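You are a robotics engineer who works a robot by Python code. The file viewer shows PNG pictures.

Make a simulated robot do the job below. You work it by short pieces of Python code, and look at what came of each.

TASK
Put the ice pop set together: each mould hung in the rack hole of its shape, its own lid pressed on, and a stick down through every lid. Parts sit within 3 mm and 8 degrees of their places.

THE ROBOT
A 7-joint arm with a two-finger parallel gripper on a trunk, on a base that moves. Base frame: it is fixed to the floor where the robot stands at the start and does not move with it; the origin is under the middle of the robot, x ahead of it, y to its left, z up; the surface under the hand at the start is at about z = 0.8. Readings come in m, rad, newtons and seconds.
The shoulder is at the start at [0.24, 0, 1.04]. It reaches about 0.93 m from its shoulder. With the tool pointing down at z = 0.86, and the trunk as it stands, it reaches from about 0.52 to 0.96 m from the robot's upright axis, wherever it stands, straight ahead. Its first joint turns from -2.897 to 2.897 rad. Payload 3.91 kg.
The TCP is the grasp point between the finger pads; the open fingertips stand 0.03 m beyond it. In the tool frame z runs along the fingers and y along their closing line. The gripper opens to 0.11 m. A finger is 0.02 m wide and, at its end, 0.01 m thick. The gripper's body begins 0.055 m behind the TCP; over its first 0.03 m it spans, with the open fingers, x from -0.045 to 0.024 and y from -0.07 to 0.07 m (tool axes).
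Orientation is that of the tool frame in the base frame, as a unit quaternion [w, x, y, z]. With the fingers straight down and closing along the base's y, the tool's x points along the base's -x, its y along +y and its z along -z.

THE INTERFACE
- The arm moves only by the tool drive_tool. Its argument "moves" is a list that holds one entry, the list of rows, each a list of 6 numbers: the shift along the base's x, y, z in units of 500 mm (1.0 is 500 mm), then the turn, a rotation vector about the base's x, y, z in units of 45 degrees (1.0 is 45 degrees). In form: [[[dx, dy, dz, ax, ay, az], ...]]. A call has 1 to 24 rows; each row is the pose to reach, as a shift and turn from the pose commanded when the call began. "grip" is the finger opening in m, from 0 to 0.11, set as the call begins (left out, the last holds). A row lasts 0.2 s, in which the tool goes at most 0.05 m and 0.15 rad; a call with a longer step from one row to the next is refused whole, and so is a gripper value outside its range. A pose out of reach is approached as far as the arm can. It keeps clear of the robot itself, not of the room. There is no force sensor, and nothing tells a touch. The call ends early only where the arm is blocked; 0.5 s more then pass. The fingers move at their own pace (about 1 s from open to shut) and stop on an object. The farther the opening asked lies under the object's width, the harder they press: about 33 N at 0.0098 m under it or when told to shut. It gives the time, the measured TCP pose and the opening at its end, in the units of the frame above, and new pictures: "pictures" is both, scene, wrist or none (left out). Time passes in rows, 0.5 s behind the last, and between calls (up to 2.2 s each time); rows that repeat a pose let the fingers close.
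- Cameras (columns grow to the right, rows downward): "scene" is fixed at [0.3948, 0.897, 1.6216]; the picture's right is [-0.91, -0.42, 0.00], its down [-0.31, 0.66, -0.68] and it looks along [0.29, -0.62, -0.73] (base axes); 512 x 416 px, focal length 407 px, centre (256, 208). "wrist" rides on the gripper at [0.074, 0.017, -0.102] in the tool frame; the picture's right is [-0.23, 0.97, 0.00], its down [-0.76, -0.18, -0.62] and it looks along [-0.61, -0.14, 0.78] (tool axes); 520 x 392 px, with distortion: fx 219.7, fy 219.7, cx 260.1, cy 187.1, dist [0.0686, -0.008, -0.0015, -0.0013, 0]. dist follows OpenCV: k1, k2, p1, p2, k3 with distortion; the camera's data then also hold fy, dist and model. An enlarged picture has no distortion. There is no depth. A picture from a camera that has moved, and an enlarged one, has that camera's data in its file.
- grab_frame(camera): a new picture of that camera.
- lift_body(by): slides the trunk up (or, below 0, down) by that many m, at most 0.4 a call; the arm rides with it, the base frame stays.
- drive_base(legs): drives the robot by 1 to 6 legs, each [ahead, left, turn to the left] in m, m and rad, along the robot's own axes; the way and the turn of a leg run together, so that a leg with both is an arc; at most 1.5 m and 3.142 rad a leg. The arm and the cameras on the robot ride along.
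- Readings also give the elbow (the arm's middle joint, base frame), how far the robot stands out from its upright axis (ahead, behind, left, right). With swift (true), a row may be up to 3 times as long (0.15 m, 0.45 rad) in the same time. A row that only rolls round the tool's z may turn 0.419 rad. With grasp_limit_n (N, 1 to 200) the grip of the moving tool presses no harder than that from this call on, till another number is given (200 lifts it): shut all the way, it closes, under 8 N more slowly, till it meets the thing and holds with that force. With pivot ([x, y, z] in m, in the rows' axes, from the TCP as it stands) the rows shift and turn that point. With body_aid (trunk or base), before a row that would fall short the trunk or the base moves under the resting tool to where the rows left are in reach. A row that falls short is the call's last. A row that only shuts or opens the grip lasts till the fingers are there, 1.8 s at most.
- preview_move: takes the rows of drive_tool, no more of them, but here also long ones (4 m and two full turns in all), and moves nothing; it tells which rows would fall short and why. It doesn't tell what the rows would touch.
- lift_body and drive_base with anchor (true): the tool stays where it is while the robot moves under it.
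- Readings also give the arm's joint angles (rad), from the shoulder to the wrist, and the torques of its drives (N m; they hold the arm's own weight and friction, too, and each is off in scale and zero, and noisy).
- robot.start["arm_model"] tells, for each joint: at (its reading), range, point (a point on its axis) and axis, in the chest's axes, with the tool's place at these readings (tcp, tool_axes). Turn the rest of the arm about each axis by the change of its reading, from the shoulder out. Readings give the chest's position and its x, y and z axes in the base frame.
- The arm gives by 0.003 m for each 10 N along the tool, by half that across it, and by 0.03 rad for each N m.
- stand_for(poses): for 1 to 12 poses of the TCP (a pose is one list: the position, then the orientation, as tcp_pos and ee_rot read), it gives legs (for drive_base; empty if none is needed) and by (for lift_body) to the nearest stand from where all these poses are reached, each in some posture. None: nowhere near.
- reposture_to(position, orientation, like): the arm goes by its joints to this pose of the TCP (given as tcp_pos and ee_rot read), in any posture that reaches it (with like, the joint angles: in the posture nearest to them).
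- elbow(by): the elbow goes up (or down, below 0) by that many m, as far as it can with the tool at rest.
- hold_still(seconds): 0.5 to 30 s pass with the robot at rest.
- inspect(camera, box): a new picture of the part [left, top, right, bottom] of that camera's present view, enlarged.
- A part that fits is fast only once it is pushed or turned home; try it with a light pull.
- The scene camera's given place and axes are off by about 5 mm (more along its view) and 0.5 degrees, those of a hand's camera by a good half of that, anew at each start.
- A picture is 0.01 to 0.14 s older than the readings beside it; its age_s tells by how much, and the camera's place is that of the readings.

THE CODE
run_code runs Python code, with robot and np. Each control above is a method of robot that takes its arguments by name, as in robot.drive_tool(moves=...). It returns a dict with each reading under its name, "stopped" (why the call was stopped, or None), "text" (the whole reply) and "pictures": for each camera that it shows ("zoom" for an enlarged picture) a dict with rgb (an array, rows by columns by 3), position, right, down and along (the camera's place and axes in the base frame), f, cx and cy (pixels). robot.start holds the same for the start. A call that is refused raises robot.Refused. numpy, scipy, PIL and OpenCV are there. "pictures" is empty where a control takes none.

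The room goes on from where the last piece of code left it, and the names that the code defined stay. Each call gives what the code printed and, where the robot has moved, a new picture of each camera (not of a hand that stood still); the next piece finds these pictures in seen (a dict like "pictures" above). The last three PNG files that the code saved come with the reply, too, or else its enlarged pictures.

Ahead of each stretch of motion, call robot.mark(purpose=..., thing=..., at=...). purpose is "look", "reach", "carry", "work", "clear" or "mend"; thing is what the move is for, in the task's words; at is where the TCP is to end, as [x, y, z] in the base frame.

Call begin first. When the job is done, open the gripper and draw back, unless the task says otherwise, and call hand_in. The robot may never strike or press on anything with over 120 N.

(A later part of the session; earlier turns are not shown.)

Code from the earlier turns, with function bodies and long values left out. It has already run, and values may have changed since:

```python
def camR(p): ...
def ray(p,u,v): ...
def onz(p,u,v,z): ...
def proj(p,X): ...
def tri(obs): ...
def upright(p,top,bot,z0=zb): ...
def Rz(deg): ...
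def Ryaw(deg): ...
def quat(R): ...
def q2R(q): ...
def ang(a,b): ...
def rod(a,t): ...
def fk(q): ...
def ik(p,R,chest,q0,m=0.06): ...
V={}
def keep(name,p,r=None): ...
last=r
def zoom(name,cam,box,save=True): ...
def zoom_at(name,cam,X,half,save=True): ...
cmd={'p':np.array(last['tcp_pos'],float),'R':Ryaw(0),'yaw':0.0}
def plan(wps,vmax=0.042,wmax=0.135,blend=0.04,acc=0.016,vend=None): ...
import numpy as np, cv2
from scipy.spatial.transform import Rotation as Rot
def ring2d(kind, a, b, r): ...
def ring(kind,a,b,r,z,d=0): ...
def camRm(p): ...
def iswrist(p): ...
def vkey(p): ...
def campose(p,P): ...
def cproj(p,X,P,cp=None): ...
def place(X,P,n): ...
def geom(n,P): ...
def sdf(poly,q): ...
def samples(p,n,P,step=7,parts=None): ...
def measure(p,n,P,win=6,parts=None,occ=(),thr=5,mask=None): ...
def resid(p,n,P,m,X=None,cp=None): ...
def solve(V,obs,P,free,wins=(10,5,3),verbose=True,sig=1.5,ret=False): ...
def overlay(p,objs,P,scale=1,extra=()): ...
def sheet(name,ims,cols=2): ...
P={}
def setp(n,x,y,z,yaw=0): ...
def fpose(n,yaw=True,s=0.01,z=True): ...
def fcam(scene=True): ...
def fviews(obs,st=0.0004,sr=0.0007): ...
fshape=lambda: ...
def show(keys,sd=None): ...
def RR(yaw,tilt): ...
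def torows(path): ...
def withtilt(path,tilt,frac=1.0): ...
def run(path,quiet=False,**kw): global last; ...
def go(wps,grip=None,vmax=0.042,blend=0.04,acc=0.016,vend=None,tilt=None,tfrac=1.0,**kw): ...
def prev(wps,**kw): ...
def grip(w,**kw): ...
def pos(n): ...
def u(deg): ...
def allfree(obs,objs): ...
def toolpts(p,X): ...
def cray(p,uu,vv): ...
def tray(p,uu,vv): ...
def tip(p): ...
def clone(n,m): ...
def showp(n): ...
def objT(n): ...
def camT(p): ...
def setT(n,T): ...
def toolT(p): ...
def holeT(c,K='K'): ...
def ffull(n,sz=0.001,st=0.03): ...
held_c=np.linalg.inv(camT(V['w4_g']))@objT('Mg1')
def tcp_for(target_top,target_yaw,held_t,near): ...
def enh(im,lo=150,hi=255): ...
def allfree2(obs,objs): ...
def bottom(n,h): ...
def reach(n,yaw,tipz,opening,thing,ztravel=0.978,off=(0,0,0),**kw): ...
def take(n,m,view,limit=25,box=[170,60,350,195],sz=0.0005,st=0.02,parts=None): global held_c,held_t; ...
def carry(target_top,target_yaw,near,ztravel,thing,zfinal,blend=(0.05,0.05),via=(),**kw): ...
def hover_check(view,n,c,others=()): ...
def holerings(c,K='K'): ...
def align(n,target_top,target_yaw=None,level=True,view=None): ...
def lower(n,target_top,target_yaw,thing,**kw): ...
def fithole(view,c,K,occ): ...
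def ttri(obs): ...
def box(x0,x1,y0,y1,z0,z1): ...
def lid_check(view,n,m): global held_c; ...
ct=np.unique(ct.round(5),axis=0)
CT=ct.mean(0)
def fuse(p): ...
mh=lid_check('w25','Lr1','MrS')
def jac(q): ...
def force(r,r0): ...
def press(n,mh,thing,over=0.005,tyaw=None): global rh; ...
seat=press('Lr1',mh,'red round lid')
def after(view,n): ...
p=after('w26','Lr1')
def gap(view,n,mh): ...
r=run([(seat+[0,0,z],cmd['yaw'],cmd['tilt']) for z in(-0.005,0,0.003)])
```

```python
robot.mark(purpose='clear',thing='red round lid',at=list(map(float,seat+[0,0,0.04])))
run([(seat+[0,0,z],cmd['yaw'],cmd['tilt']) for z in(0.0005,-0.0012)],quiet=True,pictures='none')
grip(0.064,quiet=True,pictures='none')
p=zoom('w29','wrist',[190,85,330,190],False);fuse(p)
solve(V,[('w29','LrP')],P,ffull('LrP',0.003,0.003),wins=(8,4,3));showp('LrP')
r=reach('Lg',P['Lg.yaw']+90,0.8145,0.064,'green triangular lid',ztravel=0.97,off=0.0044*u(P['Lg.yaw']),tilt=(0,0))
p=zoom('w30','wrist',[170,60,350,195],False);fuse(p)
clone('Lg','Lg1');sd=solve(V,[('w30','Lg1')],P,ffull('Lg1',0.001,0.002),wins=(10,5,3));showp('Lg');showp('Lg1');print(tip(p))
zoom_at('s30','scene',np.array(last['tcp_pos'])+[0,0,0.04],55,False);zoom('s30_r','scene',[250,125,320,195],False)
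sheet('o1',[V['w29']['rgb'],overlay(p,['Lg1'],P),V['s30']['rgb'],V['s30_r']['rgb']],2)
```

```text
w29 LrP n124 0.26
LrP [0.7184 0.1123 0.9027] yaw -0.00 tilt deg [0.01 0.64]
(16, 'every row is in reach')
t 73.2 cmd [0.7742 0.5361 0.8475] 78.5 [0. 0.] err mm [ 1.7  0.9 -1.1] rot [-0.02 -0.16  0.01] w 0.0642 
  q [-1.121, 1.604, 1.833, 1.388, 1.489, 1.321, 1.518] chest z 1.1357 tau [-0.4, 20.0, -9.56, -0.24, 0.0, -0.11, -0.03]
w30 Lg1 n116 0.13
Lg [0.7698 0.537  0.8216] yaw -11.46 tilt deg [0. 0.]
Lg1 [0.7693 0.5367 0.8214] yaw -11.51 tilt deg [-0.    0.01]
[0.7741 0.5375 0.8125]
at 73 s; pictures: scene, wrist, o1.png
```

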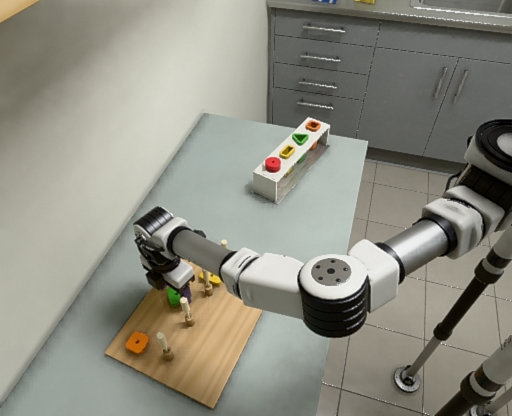

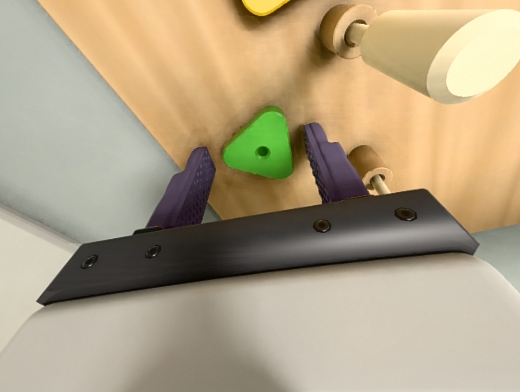

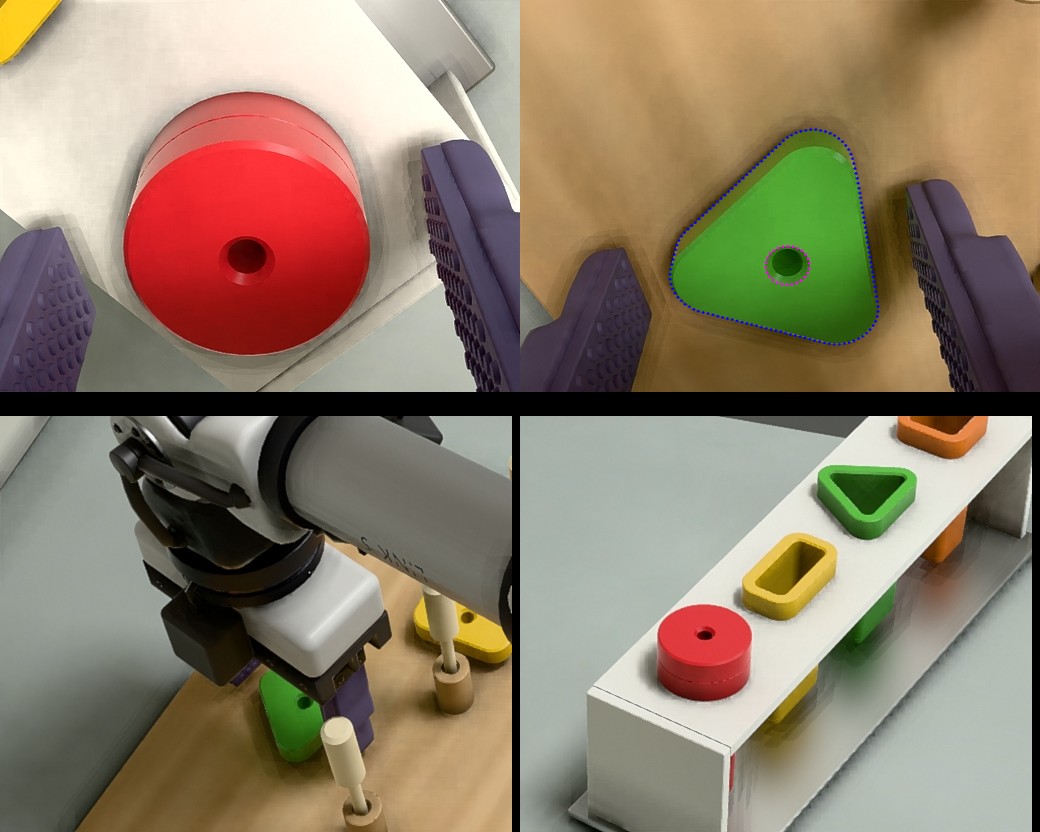

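```python
print('block',ttri([('s2_grip',137,160),('s4',106,118),('s30',222,269),('s23',215,241)]),ttri([('s30',172,235),('s23',183,220)]))
sheet('o2',[overlay(V[v],[],P,2,extra=[toolpts(V[v],box(-0.045,-0.024,-0.015,0.015,-0.057,-0.087)),toolpts(V[v],box(-0.023,0.023,-0.056,0.056,-0.0527,-0.0527))]) for v in('s30','s23')],2)
take('Lg1','Lg1','w31',limit=35,sz=0.001)
assert 0.040<last['gripper_width']<0.047
carry(pos('MgS')*[1,1,0]+[0,0,0.892+0.035],P['MgS.yaw'],80,0.975,'green triangular lid',0.927,blend=(0.035,0.03))
_lc=lid_check
def lid_check(view,n,m):
    fuse(zoom(view,'wrist',[185,60,335,173],False));return _lc(view,n,m)
mh=lid_check('w32','Lg1','MgS')
```

```text
block (array([-0.0433,  0.0237, -0.068 ]), [0.0005, 0.0024, 0.0037, 0.0056]) (array([-0.0228, -0.058 ,  0.0188]), [0.0052, 0.0052])
t 74.5 cmd [0.7742 0.5361 0.8475] 78.5 [0. 0.] err mm [ 1.6  0.8 -1.1] rot [-0.02 -0.16 -0.15] w 0.0437 
  q [-1.121, 1.604, 1.833, 1.388, 1.489, 1.321, 1.518] chest z 1.1357 tau [-0.14, 20.21, -9.75, -0.78, -0.06, -0.07, 0.01]
w31 Lg1 n108 0.19
Lg1 [0.7692 0.5379 0.8208] yaw -11.50 tilt deg [-0.2   0.15]
tip [0.7741 0.5385 0.8118]
in tool [0.0003 0.0068 0.0255]
(19, 'every row is in reach')
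t 78.7 cmd [ 0.7007 -0.0372  0.9525] 80.8 [0. 0.] err mm [-1.  -0.8 -0.9] rot [-0.31  0.19 -0.07] w 0.0437 
  q [-0.166, 1.791, 1.74, 1.569, 1.346, 1.401, 0.368] chest z 1.1357 tau [-1.03, 18.74, -9.39, -1.27, 0.1, -0.19, -0.05]
Lg1 [ 0.6953 -0.0377  0.9269] yaw -9.38 tilt deg [-0.43 -0.02]
w32_f Lg1 n121 0.18
Lg1 [ 0.6953 -0.0377  0.9268] yaw -9.19 tilt deg [-0.52  0.09]
w32 MgH n27 0.12
MgS [ 0.694  -0.0364  0.892 ] yaw -9.07 tilt deg [0. 0.]
MgH [ 0.6946 -0.0358  0.892 ] yaw -8.95 tilt deg [0. 0.]
at 79 s; pictures: scene, wrist, o1.png
```

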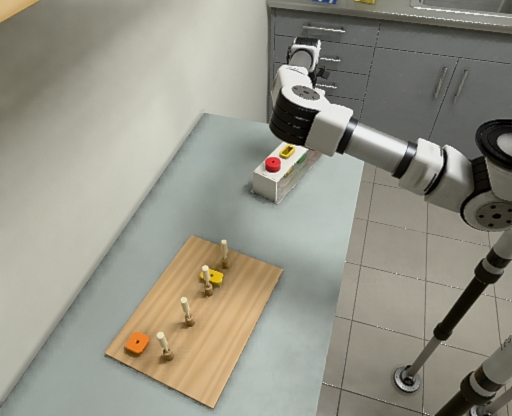

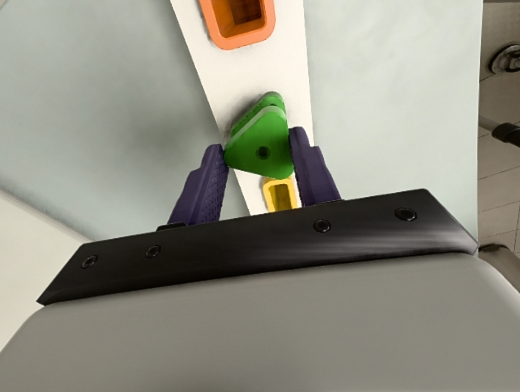

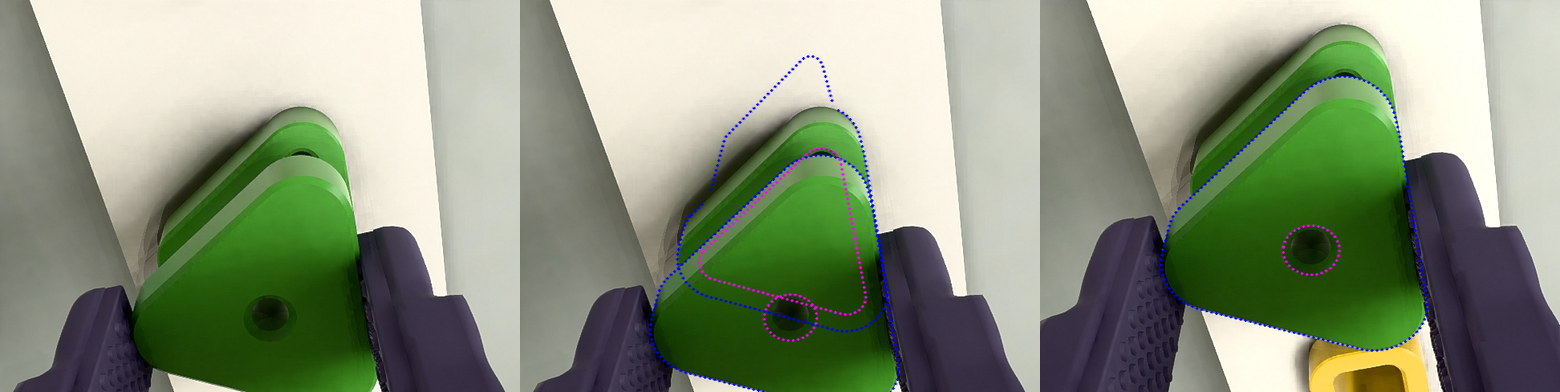

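```python
seat=press('Lg1',mh,'green triangular lid',over=0.0102,tyaw=P[mh+'.yaw'])
after('w33','Lg1')
r=run([(seat+[0,0,z],cmd['yaw'],cmd['tilt']) for z in(-0.005,-0.001)],pictures='none');print(force(r,rh))
after('w34','Lg1')
sheet('o1',[V[v]['rgb'] for v in('w33','w34')],2)
```

```text
shift mm [ -0.7261   1.6746 -22.7815] 0.24208553908866293 [ 0.5229 -0.0894]
t 81.3 cmd [ 0.7    -0.0355  0.9196] 81.1 [ 0.5229 -0.0894] err mm [ 0.1 -1.   7.6] rot [ 0.15 -0.17  0.17] w 0.0437 
  q [-0.159, 1.761, 1.775, 1.569, 1.377, 1.372, 0.354] chest z 1.1349 tau [-1.67, 12.0, -1.89, -0.27, 0.45, 0.1, -0.05]
force on tool [-1.1725 -1.516  18.0978]
Lg1 [ 0.6942 -0.0361  0.9033] yaw -8.95 tilt deg [-0.19 -0.05]
w33 LgP n104 0.16
LgP [ 0.6942 -0.0358  0.9028] yaw -8.75 tilt deg [-0.34  0.44]
t 81.9 cmd [ 0.7    -0.0355  0.9288] 81.1 [ 0.5229 -0.0894] err mm [ 0.1 -1.  -1.5] rot [ 0.07 -0.09  0.17] w 0.0437 
  q [-0.162, 1.765, 1.773, 1.574, 1.375, 1.374, 0.353] chest z 1.1346 tau [-2.13, 19.09, -8.81, -1.79, 0.25, 0.56, 0.02]
[ 0.0766 -3.4261 -0.9731]
Lg1 [ 0.6942 -0.036   0.9034] yaw -8.97 tilt deg [-0.13 -0.01]
w34 LgP n102 0.16
LgP [ 0.6942 -0.0358  0.9029] yaw -8.78 tilt deg [-0.32  0.48]
at 82 s; pictures: scene, wrist, o1.png
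```

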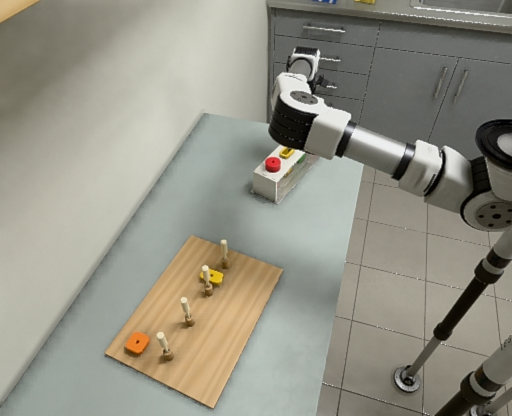

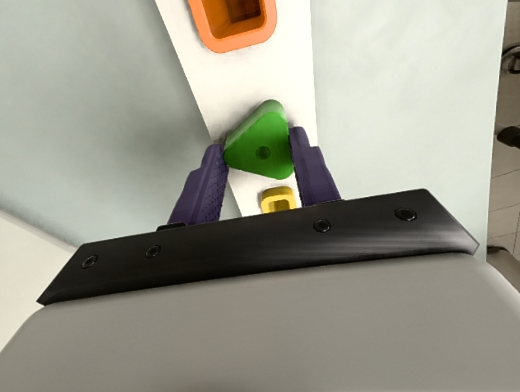

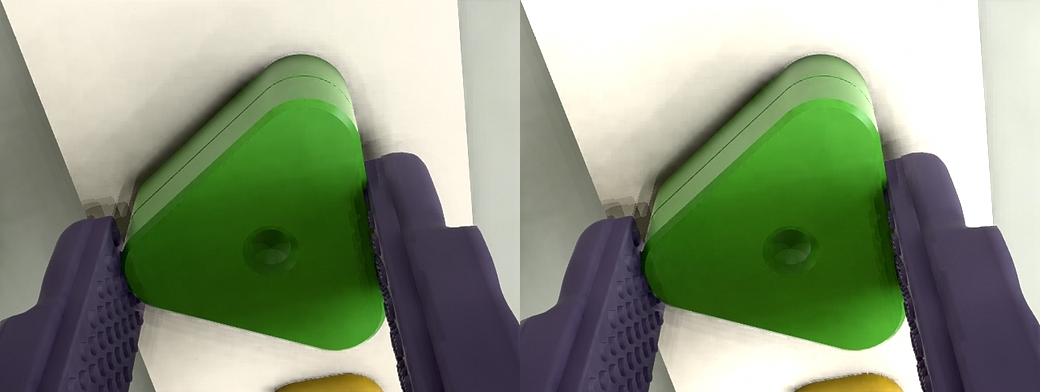

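View /workdir/runs/start0/o2.png

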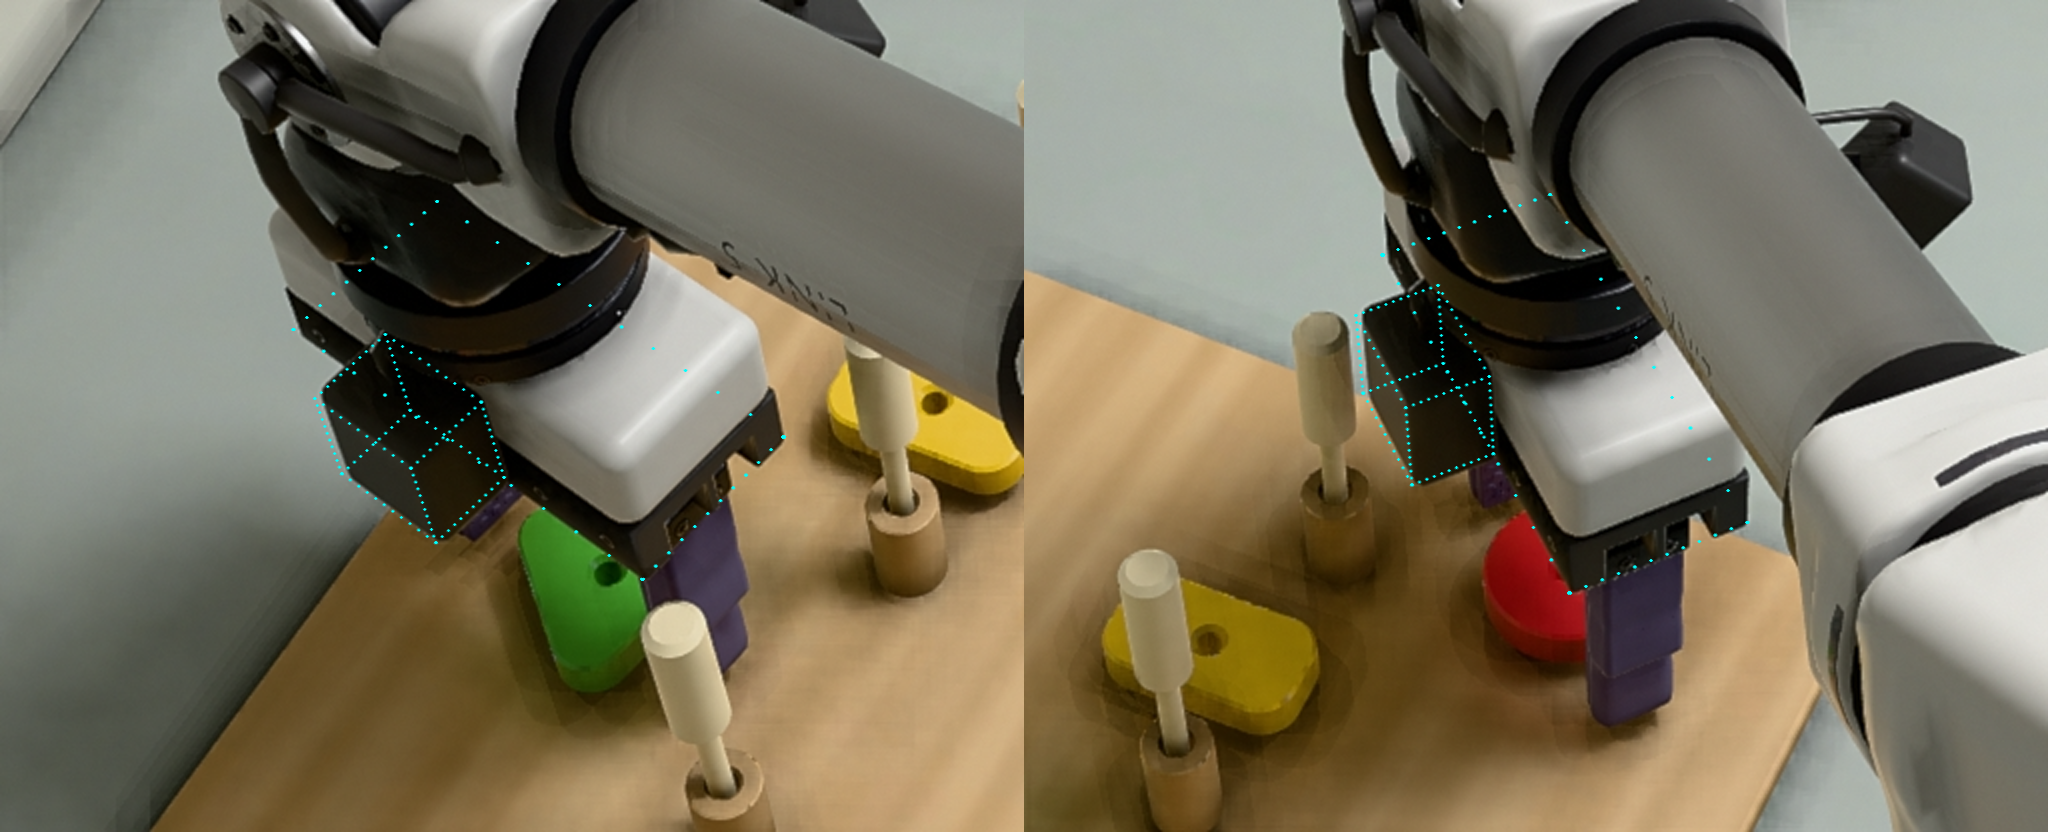

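```python
def boxd(X,b):
    lo=np.array(b[0]);hi=np.array(b[1]);return np.linalg.norm(np.maximum(0,np.maximum(lo-X,X-hi)),axis=1)
def clearance(tcp,R,w,sticks='abcd'):
    bx={'body':((-.024,-.057,-.12),(.024,.057,-.0525)),'block':((-.046,-.016,-.1),(-.024,.016,-.0555)),
        'f+':((-.011,w/2,-.055),(.011,w/2+.02,.034)),'f-':((-.011,-w/2-.02,-.055),(.011,-w/2,.034)),'cam':((.05,-.005,-.14),(.11,.04,-.085))}
    out={}
    for s in sticks:
        c=pos('S'+s);X=np.vstack([ring('circ',0.007 if z>0.835 else 0.0095,0,0,z)+[c[0],c[1],0] for z in np.r_[np.linspace(0.903,0.81,20)]]+[[[c[0],c[1],0.903]]])
        Xt=(X-tcp)@R
        for k,b in bx.items(): out[s+k]=boxd(Xt,b).min()
    return out
def leanR(yaw,th):  # top of the hand leans toward tool +x
    ax=u(yaw+90);return -th*ax[:2]
yy=P['Ly.yaw']+90
for th in(0,6,8,10,12):
  for s in(0,0.002,0.004):
    tl=leanR(yy,th);R=RR(yy,tl);tipc=pos('Ly')+s*u(yy);tipc[2]=0.8140;tcp=tipc-R@[0,0,0.034]
    c=clearance(tcp,R,0.07,'ab');print(th,s,(-R[:,2]).round(2),{k:round(v*1e3,1) for k,v in c.items() if v<0.012})
print([pos('S'+s) for s in 'abcd'],pos('Ly'))
```

```text
0 0 [-0. -0.  1.] {'bbody': np.float64(3.5), 'bblock': np.float64(0.5)}
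0 0.002 [-0. -0.  1.] {'bbody': np.float64(1.5), 'bblock': np.float64(0.5)}
0 0.004 [-0. -0.  1.] {'bbody': np.float64(0.0), 'bblock': np.float64(0.5)}
6 0 [ 0.   -0.1   0.99] {'abody': np.float64(4.1), 'bblock': np.float64(3.9)}
6 0.002 [ 0.   -0.1   0.99] {'abody': np.float64(6.1), 'bbody': np.float64(10.7), 'bblock': np.float64(3.7)}
6 0.004 [ 0.   -0.1   0.99] {'abody': np.float64(8.1), 'bbody': np.float64(8.7), 'bblock': np.float64(3.4)}
8 0 [ 0.01 -0.14  0.99] {'abody': np.float64(0.9), 'bblock': np.float64(5.2)}
8 0.002 [ 0.01 -0.14  0.99] {'abody': np.float64(2.9), 'bblock': np.float64(4.9)}
8 0.004 [ 0.01 -0.14  0.99] {'abody': np.float64(4.9), 'bbody': np.float64(11.8), 'bblock': np.float64(4.6)}
10 0 [ 0.01 -0.17  0.98] {'abody': np.float64(0.0), 'bblock': np.float64(6.6)}
10 0.002 [ 0.01 -0.17  0.98] {'abody': np.float64(0.0), 'bblock': np.float64(6.3)}
10 0.004 [ 0.01 -0.17  0.98] {'abody': np.float64(1.6), 'bblock': np.float64(5.9)}
12 0 [ 0.01 -0.21  0.98] {'abody': np.float64(0.0), 'bblock': np.float64(8.2)}
12 0.002 [ 0.01 -0.21  0.98] {'abody': np.float64(0.0), 'bblock': np.float64(7.8)}
12 0.004 [ 0.01 -0.21  0.98] {'abody': np.float64(0.0), 'bblock': np.float64(7.3)}
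[array([0.7081, 0.4147, 0.903 ]), array([0.7108, 0.4941, 0.903 ]), array([0.7113, 0.5798, 0.903 ]), array([0.711 , 0.6627, 0.903 ])] [0.7216 0.4599 0.8217]
at 82 s; pictures: none, as the robot has not moved
```

```python
def withtilt(path,tilt,frac=1.0):
    # lean is carried in the hand's frame while it turns
    y1=path[-1][1];b0=Rz(-cmd['yaw'])[:2,:2]@cmd['tilt'];b1=b0 if tilt is None else Rz(-y1)[:2,:2]@np.array(tilt,float);n=len(path)
    return [(p,y,Rz(y)[:2,:2]@(b0+(b1-b0)*min(1,(i+1)/(n*frac)))) for i,(p,y) in enumerate(path)]
robot.mark(purpose='clear',thing='green triangular lid',at=list(map(float,seat+[0,0,0.04])))
grip(0.070,quiet=True,pictures='none')
p=zoom('w35','wrist',[190,85,330,190],False);fuse(p)
solve(V,[('w35','LgP')],P,ffull('LgP',0.003,0.003),wins=(8,4,3));showp('LgP')
tl=leanR(yy,7.5);R=RR(yy,tl);tipc=pos('Ly')+0.0036*u(yy);tipc[2]=0.8145;t=tipc-R@[0,0,0.0341]+[-0.0003,0,0.0007]
a=cmd['p'];wps=[((a[0],a[1],0.975),cmd['yaw']),((t[0],t[1],0.975),yy),(t,yy)]
print(prev(wps,blend=0.035),t,tl)
robot.mark(purpose='reach',thing='yellow rectangular lid',at=list(map(float,t)))
r=go(wps,blend=0.035,tilt=tl,tfrac=0.6,vend=0.005,acc=0.012)
p=zoom('w36','wrist',[170,60,350,195],False);fuse(p)
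clone('Ly','Ly1');sd=solve(V,[('w36','Ly1')],P,ffull('Ly1',0.001,0.002),wins=(10,5,3));showp('Ly');showp('Ly1');print(tip(p))
zoom_at('s36','scene',np.array(last['tcp_pos'])+[0,0,0.03],50,False);zoom('s36_r','scene',[255,110,341,180],False)
sheet('o1',[V['w35']['rgb'],overlay(p,['Ly1'],P),overlay(V['s36'],['Sb'],P),V['s36_r']['rgb']],2)
```

```text
w35 LgP n134 0.35
LgP [ 0.6936 -0.0355  0.903 ] yaw -9.17 tilt deg [-0.38  0.5 ]
(18, 'every row is in reach') [0.7213 0.4591 0.849 ] [7.4941 0.2963]
t 86.8 cmd [0.7213 0.4591 0.849 ] 92.3 [7.4941 0.2963] err mm [ 1.   1.2 -0.1] rot [ 7.3  -0.02 -0.07] w 0.07 
  q [-1.133, 1.723, 1.918, 1.763, 1.592, 1.278, 0.909] chest z 1.1349 tau [-0.65, 17.94, -9.56, -0.67, 0.17, -0.05, -0.06]
w36 Ly1 n59 0.11
Ly [0.7216 0.4599 0.8217] yaw 2.26 tilt deg [0. 0.]
Ly1 [0.7214 0.4607 0.8216] yaw 2.18 tilt deg [-0.  0.]
[0.7214 0.4646 0.8149]
at 87 s; pictures: scene, wrist, o1.png
```

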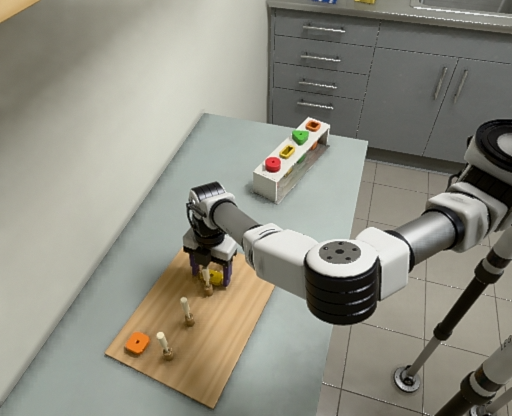

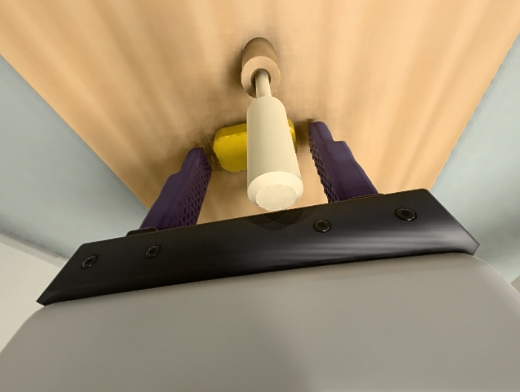

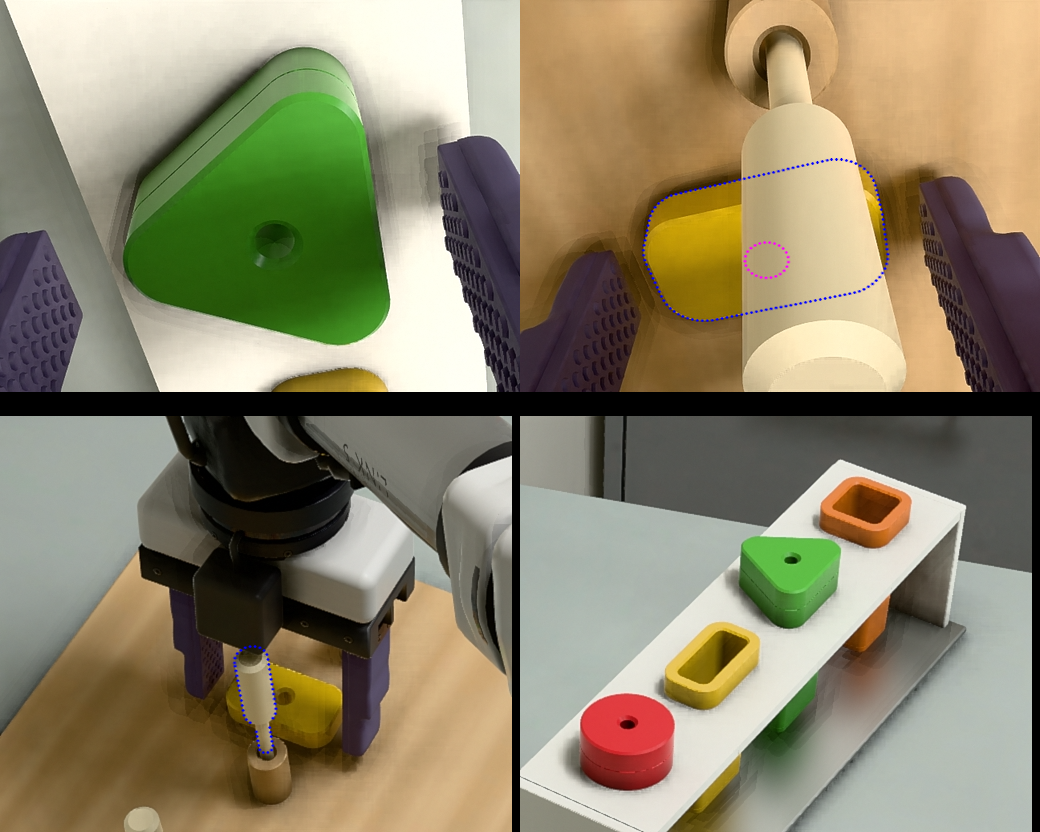

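```python
grip(0.0,grasp_limit_n=35,pictures='none')
p=zoom('w37','wrist',[170,60,350,195],False);fuse(p)
msk=lambda q: q[0]<218 or q[0]>335+(q[1]-160)*0.18
solve(V,[('w37','Ly1',{'parts':[0],'mask':msk})],P,ffull('Ly1',0.0005,0.005),wins=(8,5,3));showp('Ly1');print(tip(p))
held_c=np.linalg.inv(camT(p))@objT('Ly1');held_t=np.linalg.inv(toolT(p))@objT('Ly1');print(held_t[:3,3])
assert 0.048<last['gripper_width']<0.055
yw=cmd['yaw']+(P['MyS.yaw']-P['Ly1.yaw'])
tl=Rz(yw-cmd['yaw'])[:2,:2]@cmd['tilt'];R=RR(yw,tl)
tp=pos('MyS')*[1,1,0]+[0,0,0.892+0.035]-R@held_t[:3,3]
a=cmd['p'];wps=[((a[0],a[1],0.985),cmd['yaw']),((tp[0],tp[1],0.975),yw),(tp,yw)]
pv=prev(wps,blend=[0.028,0.03]);print(pv,yw,tl);assert 'every row is in reach' in pv[1]
robot.mark(purpose='carry',thing='yellow rectangular lid',at=[float(tp[0]),float(tp[1]),0.93])
go(wps,blend=[0.028,0.03])
mh=lid_check('w38','Ly1','MyS')
```

```text
t 88.3 cmd [0.7213 0.4591 0.849 ] 92.3 [7.4941 0.2963] err mm [0.8 1.2 0.2] rot [ 7.13  0.47 -0.23] w 0.0521 
  q [-1.131, 1.723, 1.916, 1.759, 1.585, 1.283, 0.916] chest z 1.1349 tau [-0.55, 17.54, -9.29, -1.0, 0.05, 0.03, 0.03]
w37 Ly1 n55 0.17
Ly1 [0.721  0.4607 0.8218] yaw 1.97 tilt deg [-0.01  0.  ]
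[0.721  0.4645 0.8155]
[0.0029 0.001  0.0272]
(16, 'every row is in reach') 171.40735431843595 [1.1206 7.4158]
t 91.9 cmd [0.7062 0.0383 0.9544] 171.4 [1.1206 7.4158] err mm [-0.4  0.3  0.9] rot [ 1.15  7.62 -0.03] w 0.0521 
  q [-0.311, 1.862, 1.81, 1.606, 1.161, 1.396, -1.051] chest z 1.1377 tau [-0.6, 18.18, -10.13, -1.99, 0.03, -0.09, 0.04]
Ly1 [0.7049 0.038  0.927 ] yaw 81.35 tilt deg [0.09 0.25]
w38_f Ly1 n144 0.18
Ly1 [0.7048 0.038  0.9269] yaw 81.34 tilt deg [-0.08  0.12]
w38 MyH n66 0.23
MyS [0.7054 0.0374 0.892 ] yaw 81.11 tilt deg [0. 0.]
MyH [0.7057 0.0365 0.8919] yaw 80.67 tilt deg [0. 0.]
at 92 s; pictures: scene, wrist, o1.png
```

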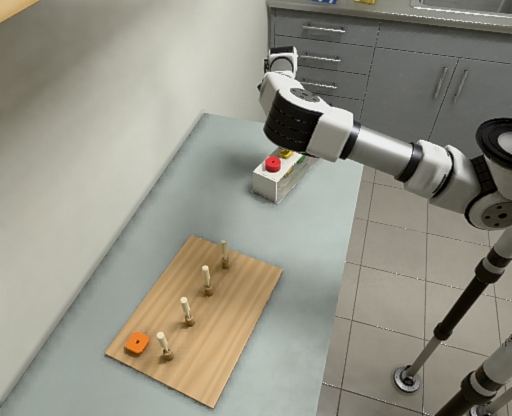

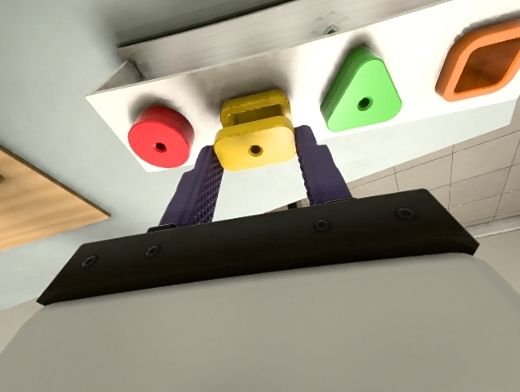

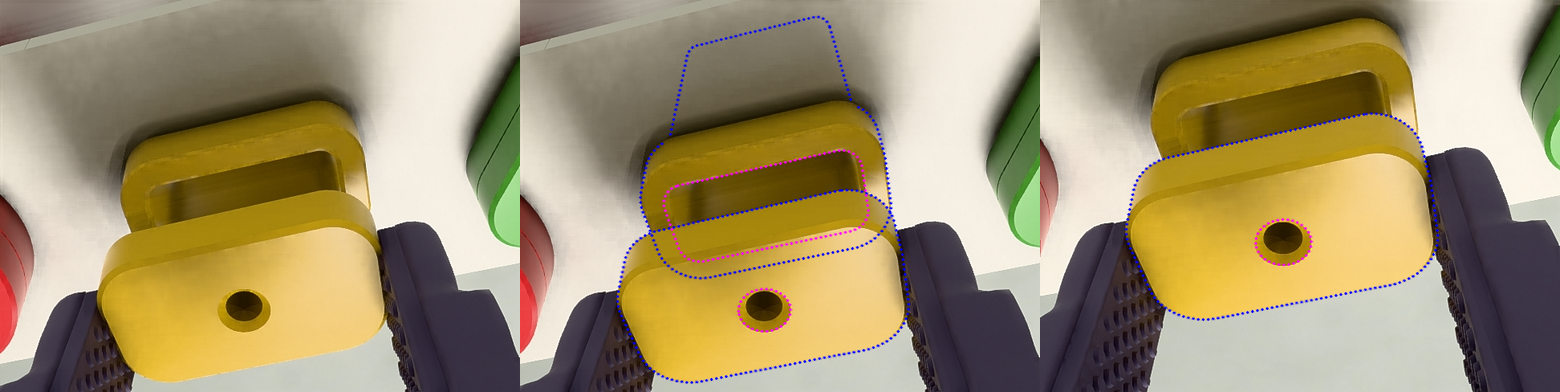

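```python
seat=press('Ly1',mh,'yellow rectangular lid',over=0.0102,tyaw=P[mh+'.yaw'])
after('w39','Ly1')
sheet('o1',[V['w39']['rgb']],1)
```

```text
shift mm [  0.8248  -1.5262 -22.9323] -0.6642970043808418 [1.2002 7.3003]
t 94.2 cmd [0.707  0.0368 0.9212] 170.7 [1.2002 7.3003] err mm [-0.   0.1  8.2] rot [1.51 7.24 0.18] w 0.0521 
  q [-0.293, 1.826, 1.847, 1.593, 1.197, 1.367, -1.045] chest z 1.139 tau [0.36, 10.96, -3.18, -0.65, 0.31, -0.53, 0.1]
force on tool [ 0.2013  1.057  19.4437]
Ly1 [0.7052 0.0371 0.9029] yaw 80.77 tilt deg [0.29 0.11]
w39 LyP n128 0.17
LyP [0.7052 0.0371 0.9031] yaw 80.93 tilt deg [-0.36 -0.89]
at 94 s; pictures: scene, wrist, o1.png
```

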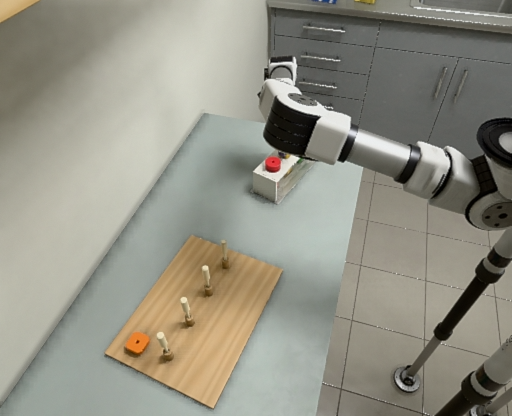

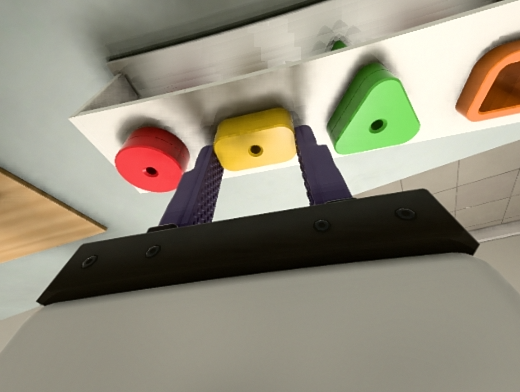

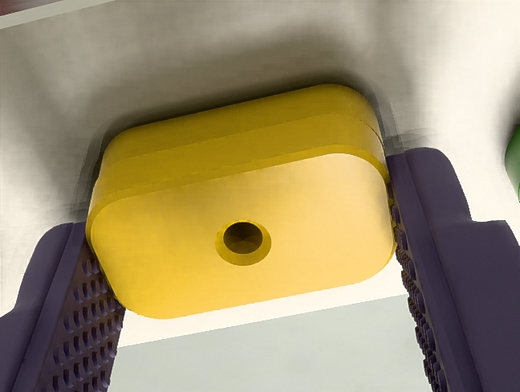

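```python
robot.mark(purpose='clear',thing='yellow rectangular lid',at=list(map(float,seat+[0,0,0.04])))
r=run([(seat+[0,0,z],cmd['yaw'],cmd['tilt']) for z in(-0.005,-0.001)],pictures='none',quiet=True)
grip(0.062,quiet=True,pictures='none')
p=zoom('w40','wrist',[190,85,330,190],False);fuse(p)
solve(V,[('w40','LyP')],P,ffull('LyP',0.003,0.003),wins=(8,4,3));showp('LyP')
solve(V,[('w18_lo','Lo'),('s_c','Lo')],P,{**fpose('Lo'),'Lo.z':(0.8216,0.0004)},wins=(8,4,3));showp('Lo')
yo=P['Lo.yaw']+180
print({k:round(v*1e3,1) for k,v in clearance(pos('Lo')*[1,1,0]+[0,0,0.847],Ryaw(yo),0.062).items() if v<0.03})
r=reach('Lo',yo,0.8148,0.062,'orange square lid',ztravel=0.975,tilt=(0,0),tfrac=0.7)
p=zoom('w41','wrist',[170,60,350,195],False);fuse(p)
clone('Lo','Lo1');sd=solve(V,[('w41','Lo1')],P,ffull('Lo1',0.001,0.002),wins=(10,5,3));showp('Lo');showp('Lo1');print(tip(p))
zoom('s41_r','scene',[255,110,341,180],False)
sheet('o1',[V['w40']['rgb'],overlay(p,['Lo1'],P),V['s41_r']['rgb']],3)
```

```text
w40 LyP n145 0.09
LyP [0.7054 0.0365 0.9024] yaw 80.93 tilt deg [-0.37 -0.91]
w18_lo Lo n119 0.18 | s_c Lo n71 1.97
Lo [0.7799 0.6675 0.8212] yaw 1.41 tilt deg [0. 0.]
{'dblock': np.float64(16.0)}
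(21, 'every row is in reach')
t 100.8 cmd [0.7799 0.6675 0.8478] 181.4 [0. 0.] err mm [-0.1  0.5 -0.5] rot [ 0.11  0.12 -0.03] w 0.062 
  q [-1.079, 1.6, 1.908, 0.965, 1.351, 1.314, 0.12] chest z 1.1379 tau [-0.17, 22.82, -7.38, -1.66, 0.06, -0.13, -0.06]
w41 Lo1 n107 0.09
Lo [0.7799 0.6675 0.8212] yaw 1.41 tilt deg [0. 0.]
Lo1 [0.7806 0.6668 0.8215] yaw 1.45 tilt deg [-0.   -0.01]
[0.7794 0.6672 0.8136]
at 101 s; pictures: scene, wrist, o1.png
```

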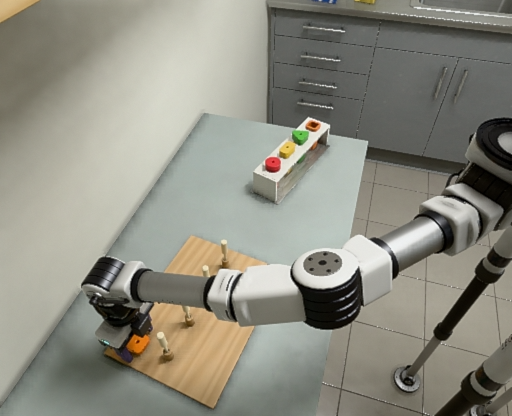

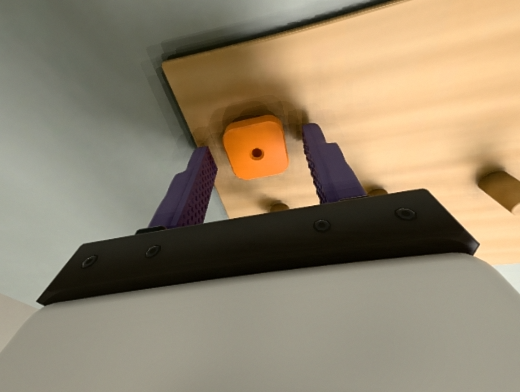

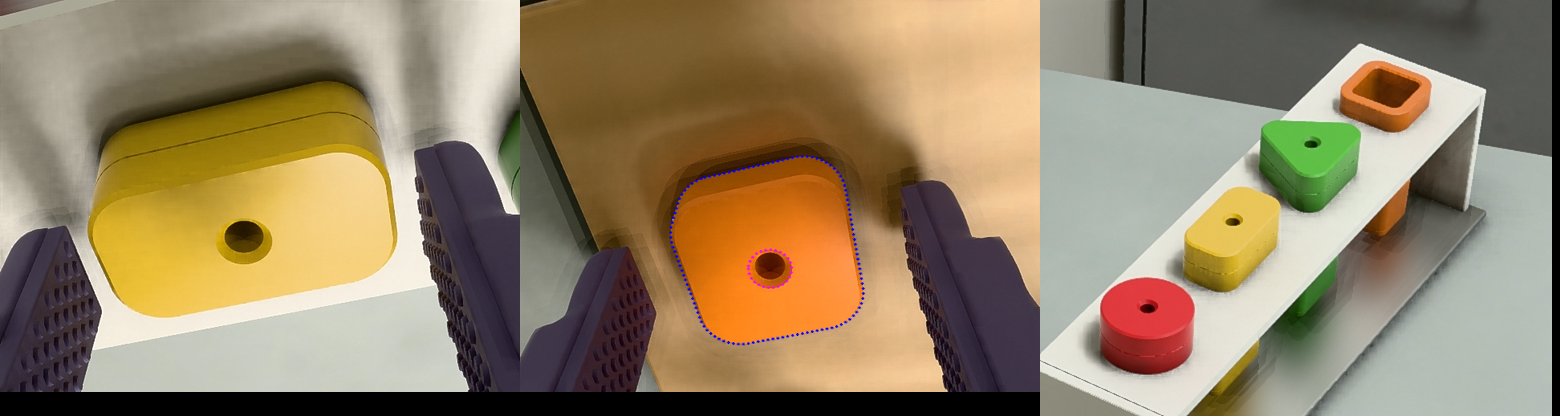

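```python
take('Lo1','Lo1','w42',limit=35,sz=0.001,st=0.005)
assert 0.034<last['gripper_width']<0.041
P['MoS.yaw']=-9.3
carry(pos('MoS')*[1,1,0]+[0,0,0.892+0.035],P['MoS.yaw'],170,0.975,'orange square lid',0.927,blend=(0.05,0.03))
mh=lid_check('w43','Lo1','MoS')
```

```text
t 102.2 cmd [0.7799 0.6675 0.8478] 181.4 [0. 0.] err mm [-0.   0.4 -0.6] rot [0.11 0.12 0.08] w 0.0377 
  q [-1.079, 1.6, 1.908, 0.967, 1.351, 1.314, 0.12] chest z 1.1379 tau [-0.43, 22.67, -7.94, -1.55, 0.02, -0.06, 0.07]
w42 Lo1 n98 0.20
Lo1 [0.7797 0.6669 0.8226] yaw 1.54 tilt deg [-0.05 -0.03]
tip [0.7787 0.667  0.8148]
in tool [-0.0002  0.001   0.0246]
(24, 'every row is in reach')
t 107.5 cmd [ 0.681  -0.1103  0.9516] 170.6 [0. 0.] err mm [ 0.3  0.8 -0.3] rot [0.03 0.34 0.18] w 0.0377 
  q [0.031, 1.796, 1.792, 1.428, 1.309, 1.388, -1.248] chest z 1.1395 tau [-0.69, 19.54, -9.61, -1.84, 0.02, -0.09, 0.08]
Lo1 [ 0.6816 -0.1103  0.9248] yaw -9.09 tilt deg [-0.11  0.11]
w43_f Lo1 n110 0.11
Lo1 [ 0.6817 -0.1104  0.9249] yaw -9.31 tilt deg [-0.12  0.13]
w43 MoH n47 0.19
MoS [ 0.6807 -0.1113  0.892 ] yaw -9.30 tilt deg [0. 0.]
MoH [ 0.6814 -0.1112  0.892 ] yaw -9.39 tilt deg [0. 0.]
at 108 s; pictures: scene, wrist, o1.png
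```

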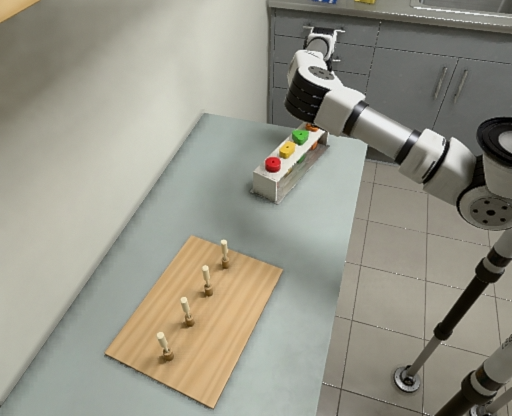

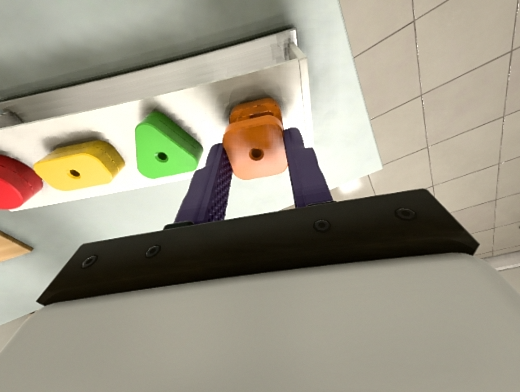

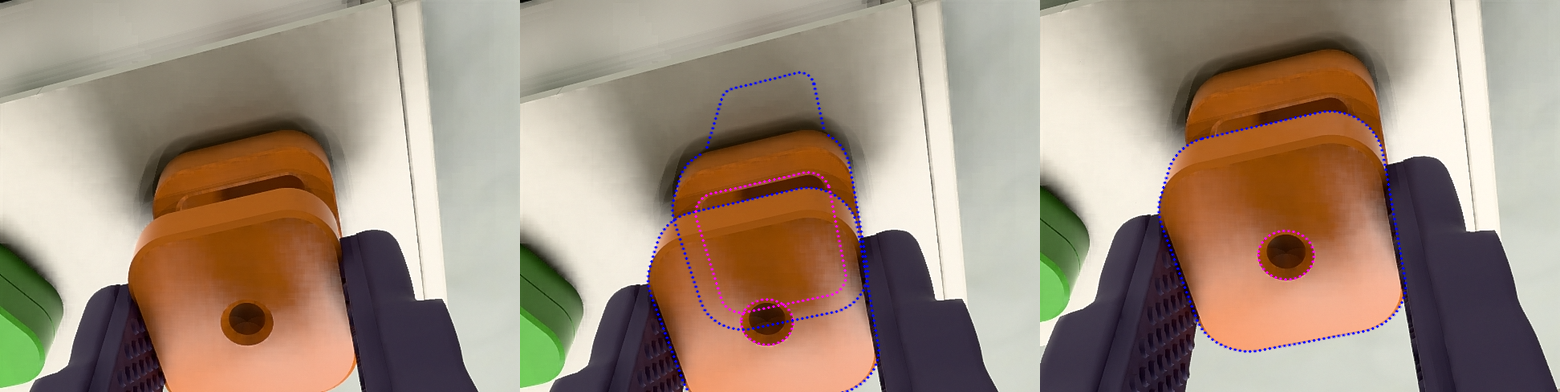

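```python
seat=press('Lo1',mh,'orange square lid',over=0.0102,tyaw=P[mh+'.yaw'])
after('w44','Lo1')
for s,b in zip('abcd',[[190,220,276,290],[165,250,251,320],[145,280,231,350],[125,315,211,385]]):
    zoom('s44'+s,'scene',b,False)
sheet('o1',[V['w44']['rgb']]+[overlay(V['s44'+s],['S'+s],P) for s in 'abcd'],3)
for s in 'abcd':showp('S'+s)
```

```text
shift mm [ -0.3329  -0.8264 -20.9228] -0.07525255592699409 [ 0.1208 -0.1314]
t 109.9 cmd [ 0.6807 -0.1111  0.9205] 170.6 [ 0.1208 -0.1314] err mm [0.6 1.2 9.2] rot [ 0.11 -0.01  0.14] w 0.0377 
  q [0.042, 1.766, 1.82, 1.424, 1.337, 1.36, -1.257] chest z 1.1394 tau [0.38, 12.61, -3.89, -0.59, 0.17, -0.31, 0.03]
force on tool [-0.5542  1.3033 15.9643]
Lo1 [ 0.6813 -0.1121  0.9021] yaw -9.00 tilt deg [-0.06 -0.02]
w44 LoP n113 0.20
LoP [ 0.6814 -0.1121  0.9024] yaw -9.23 tilt deg [-0.15 -0.66]
Sa [0.7081 0.4147 0.903 ] yaw 0.00 tilt deg [-1.08 -0.69]
Sb [0.7108 0.4941 0.903 ] yaw 0.00 tilt deg [1.03 0.96]
Sc [0.7113 0.5798 0.903 ] yaw 0.00 tilt deg [-0.61  1.43]
Sd [0.711  0.6627 0.903 ] yaw 0.00 tilt deg [-0.43  1.52]
at 110 s; pictures: scene, wrist, o1.png
```

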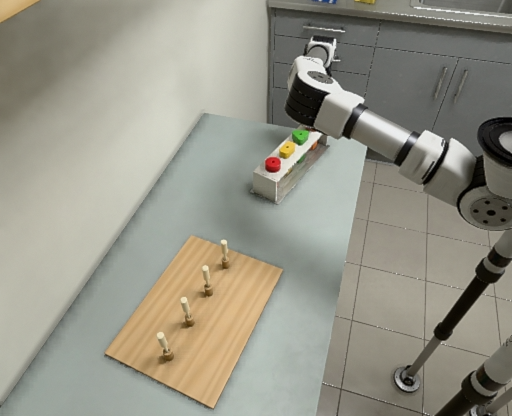

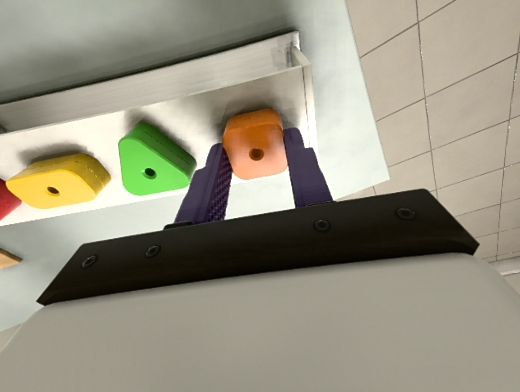

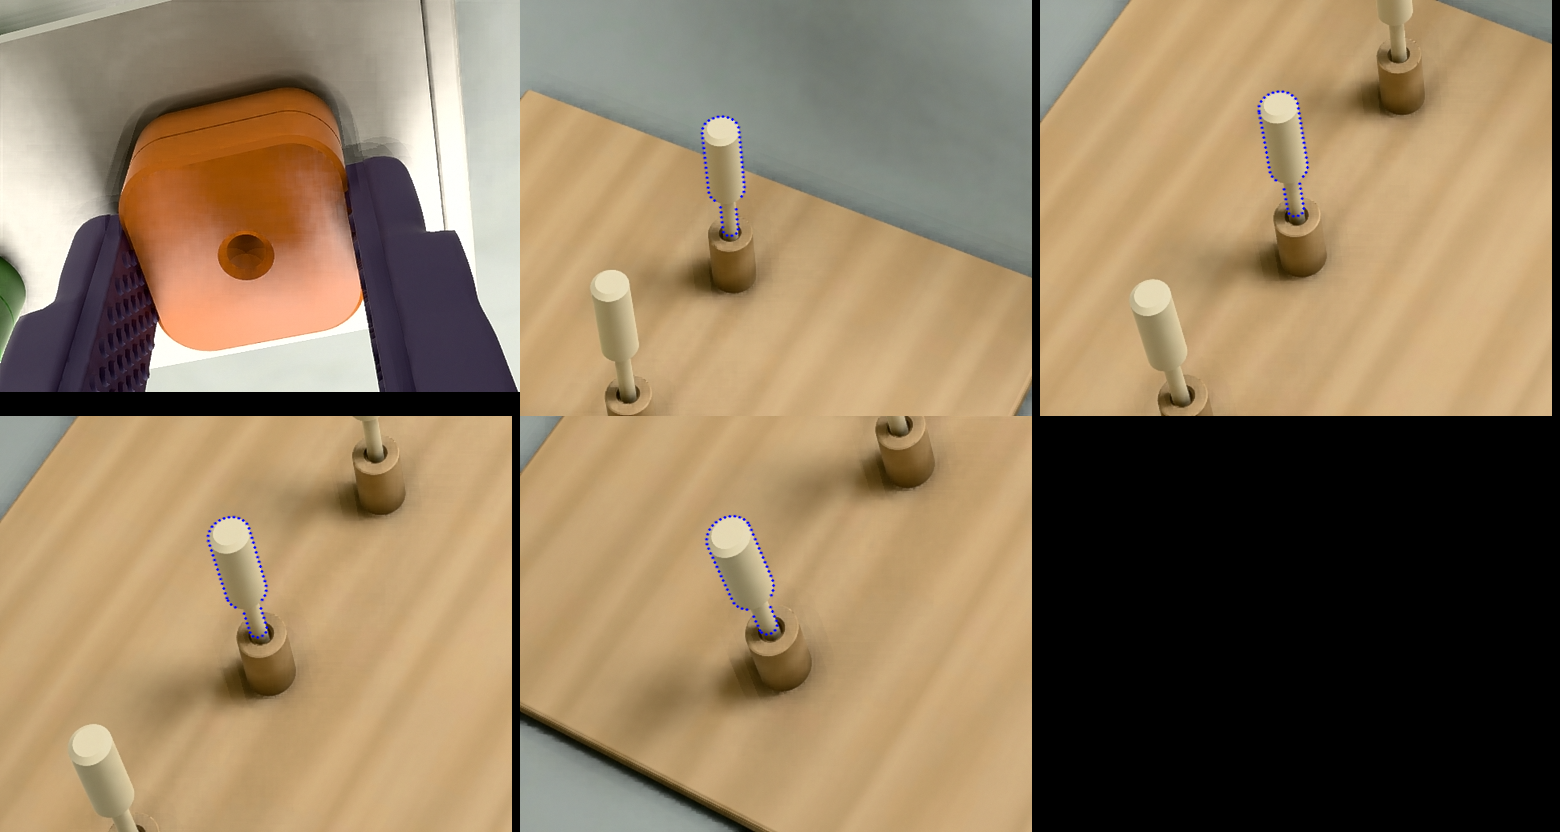

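```python
robot.mark(purpose='clear',thing='orange square lid',at=list(map(float,seat+[0,0,0.04])))
r=run([(seat+[0,0,z],cmd['yaw'],cmd['tilt']) for z in(-0.005,-0.001)],pictures='none',quiet=True)
grip(0.050,quiet=True,pictures='none')
p=zoom('w45','wrist',[190,85,330,190],False);fuse(p)
solve(V,[('w45','LoP')],P,ffull('LoP',0.003,0.003),wins=(8,4,3));showp('LoP')
def reach_stick(s,ztravel=0.975):
    n='S'+s;c=bottom(n,0.018);a=cmd['p'];t=np.array([c[0],c[1],0.876+0.0345])
    wps=[((a[0],a[1],ztravel),cmd['yaw']),((t[0],t[1],0.975),cmd['yaw']),(t,cmd['yaw'])]
    return wps,t
def stick_view(view,s):
    n='S'+s;m=n+'1';p=zoom(view,'wrist',[175,70,345,198],False);fuse(p)
    zoom_at(view+'s','scene',pos(n)-[0,0,0.04],43,False)
    if m+'.x' not in P: clone(n,m)
    solve(V,[(view,m)],P,ffull(m,0.0004,0.02),wins=(10,5,3));showp(n);showp(m);print('tip',tip(p),'axis at tip level',bottom(m,0.027))
    return p
wps,t=reach_stick('a');print(prev(wps,blend=0.035))
robot.mark(purpose='reach',thing='first stick',at=list(map(float,t)))
go(wps,blend=0.035,tilt=(0,0),grip=0.04 if False else None)
p=stick_view('w46','a');zoom('s46_r','scene',[255,110,341,180],False)
sheet('o1',[V['w45']['rgb'],overlay(p,['Sa1'],P),overlay(V['w46s'],['Sa1'],P),V['s46_r']['rgb']],2)
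```

```text
w45 LoP n135 0.13
LoP [ 0.6813 -0.1118  0.9026] yaw -9.28 tilt deg [-0.16 -0.63]
(17, 'every row is in reach')
t 115.6 cmd [0.7083 0.4144 0.9105] 170.6 [0. 0.] err mm [ 1.8  1.9 -0. ] rot [0.   0.   0.14] w 0.0498 
  q [-1.176, 1.784, 1.796, 1.855, 1.424, 1.297, -0.473] chest z 1.1394 tau [-0.64, 16.17, -9.58, -1.01, 0.03, -0.18, -0.02]
w46 Sa1 n59 0.47
Sa [0.7081 0.4147 0.903 ] yaw 0.00 tilt deg [-1.08 -0.69]
Sa1 [0.7088 0.4134 0.9027] yaw 0.00 tilt deg [-1.04 -0.85]
tip [0.7085 0.4148 0.8763] axis at tip level [0.7092 0.413  0.8757]
at 116 s; pictures: scene, wrist, o1.png
```

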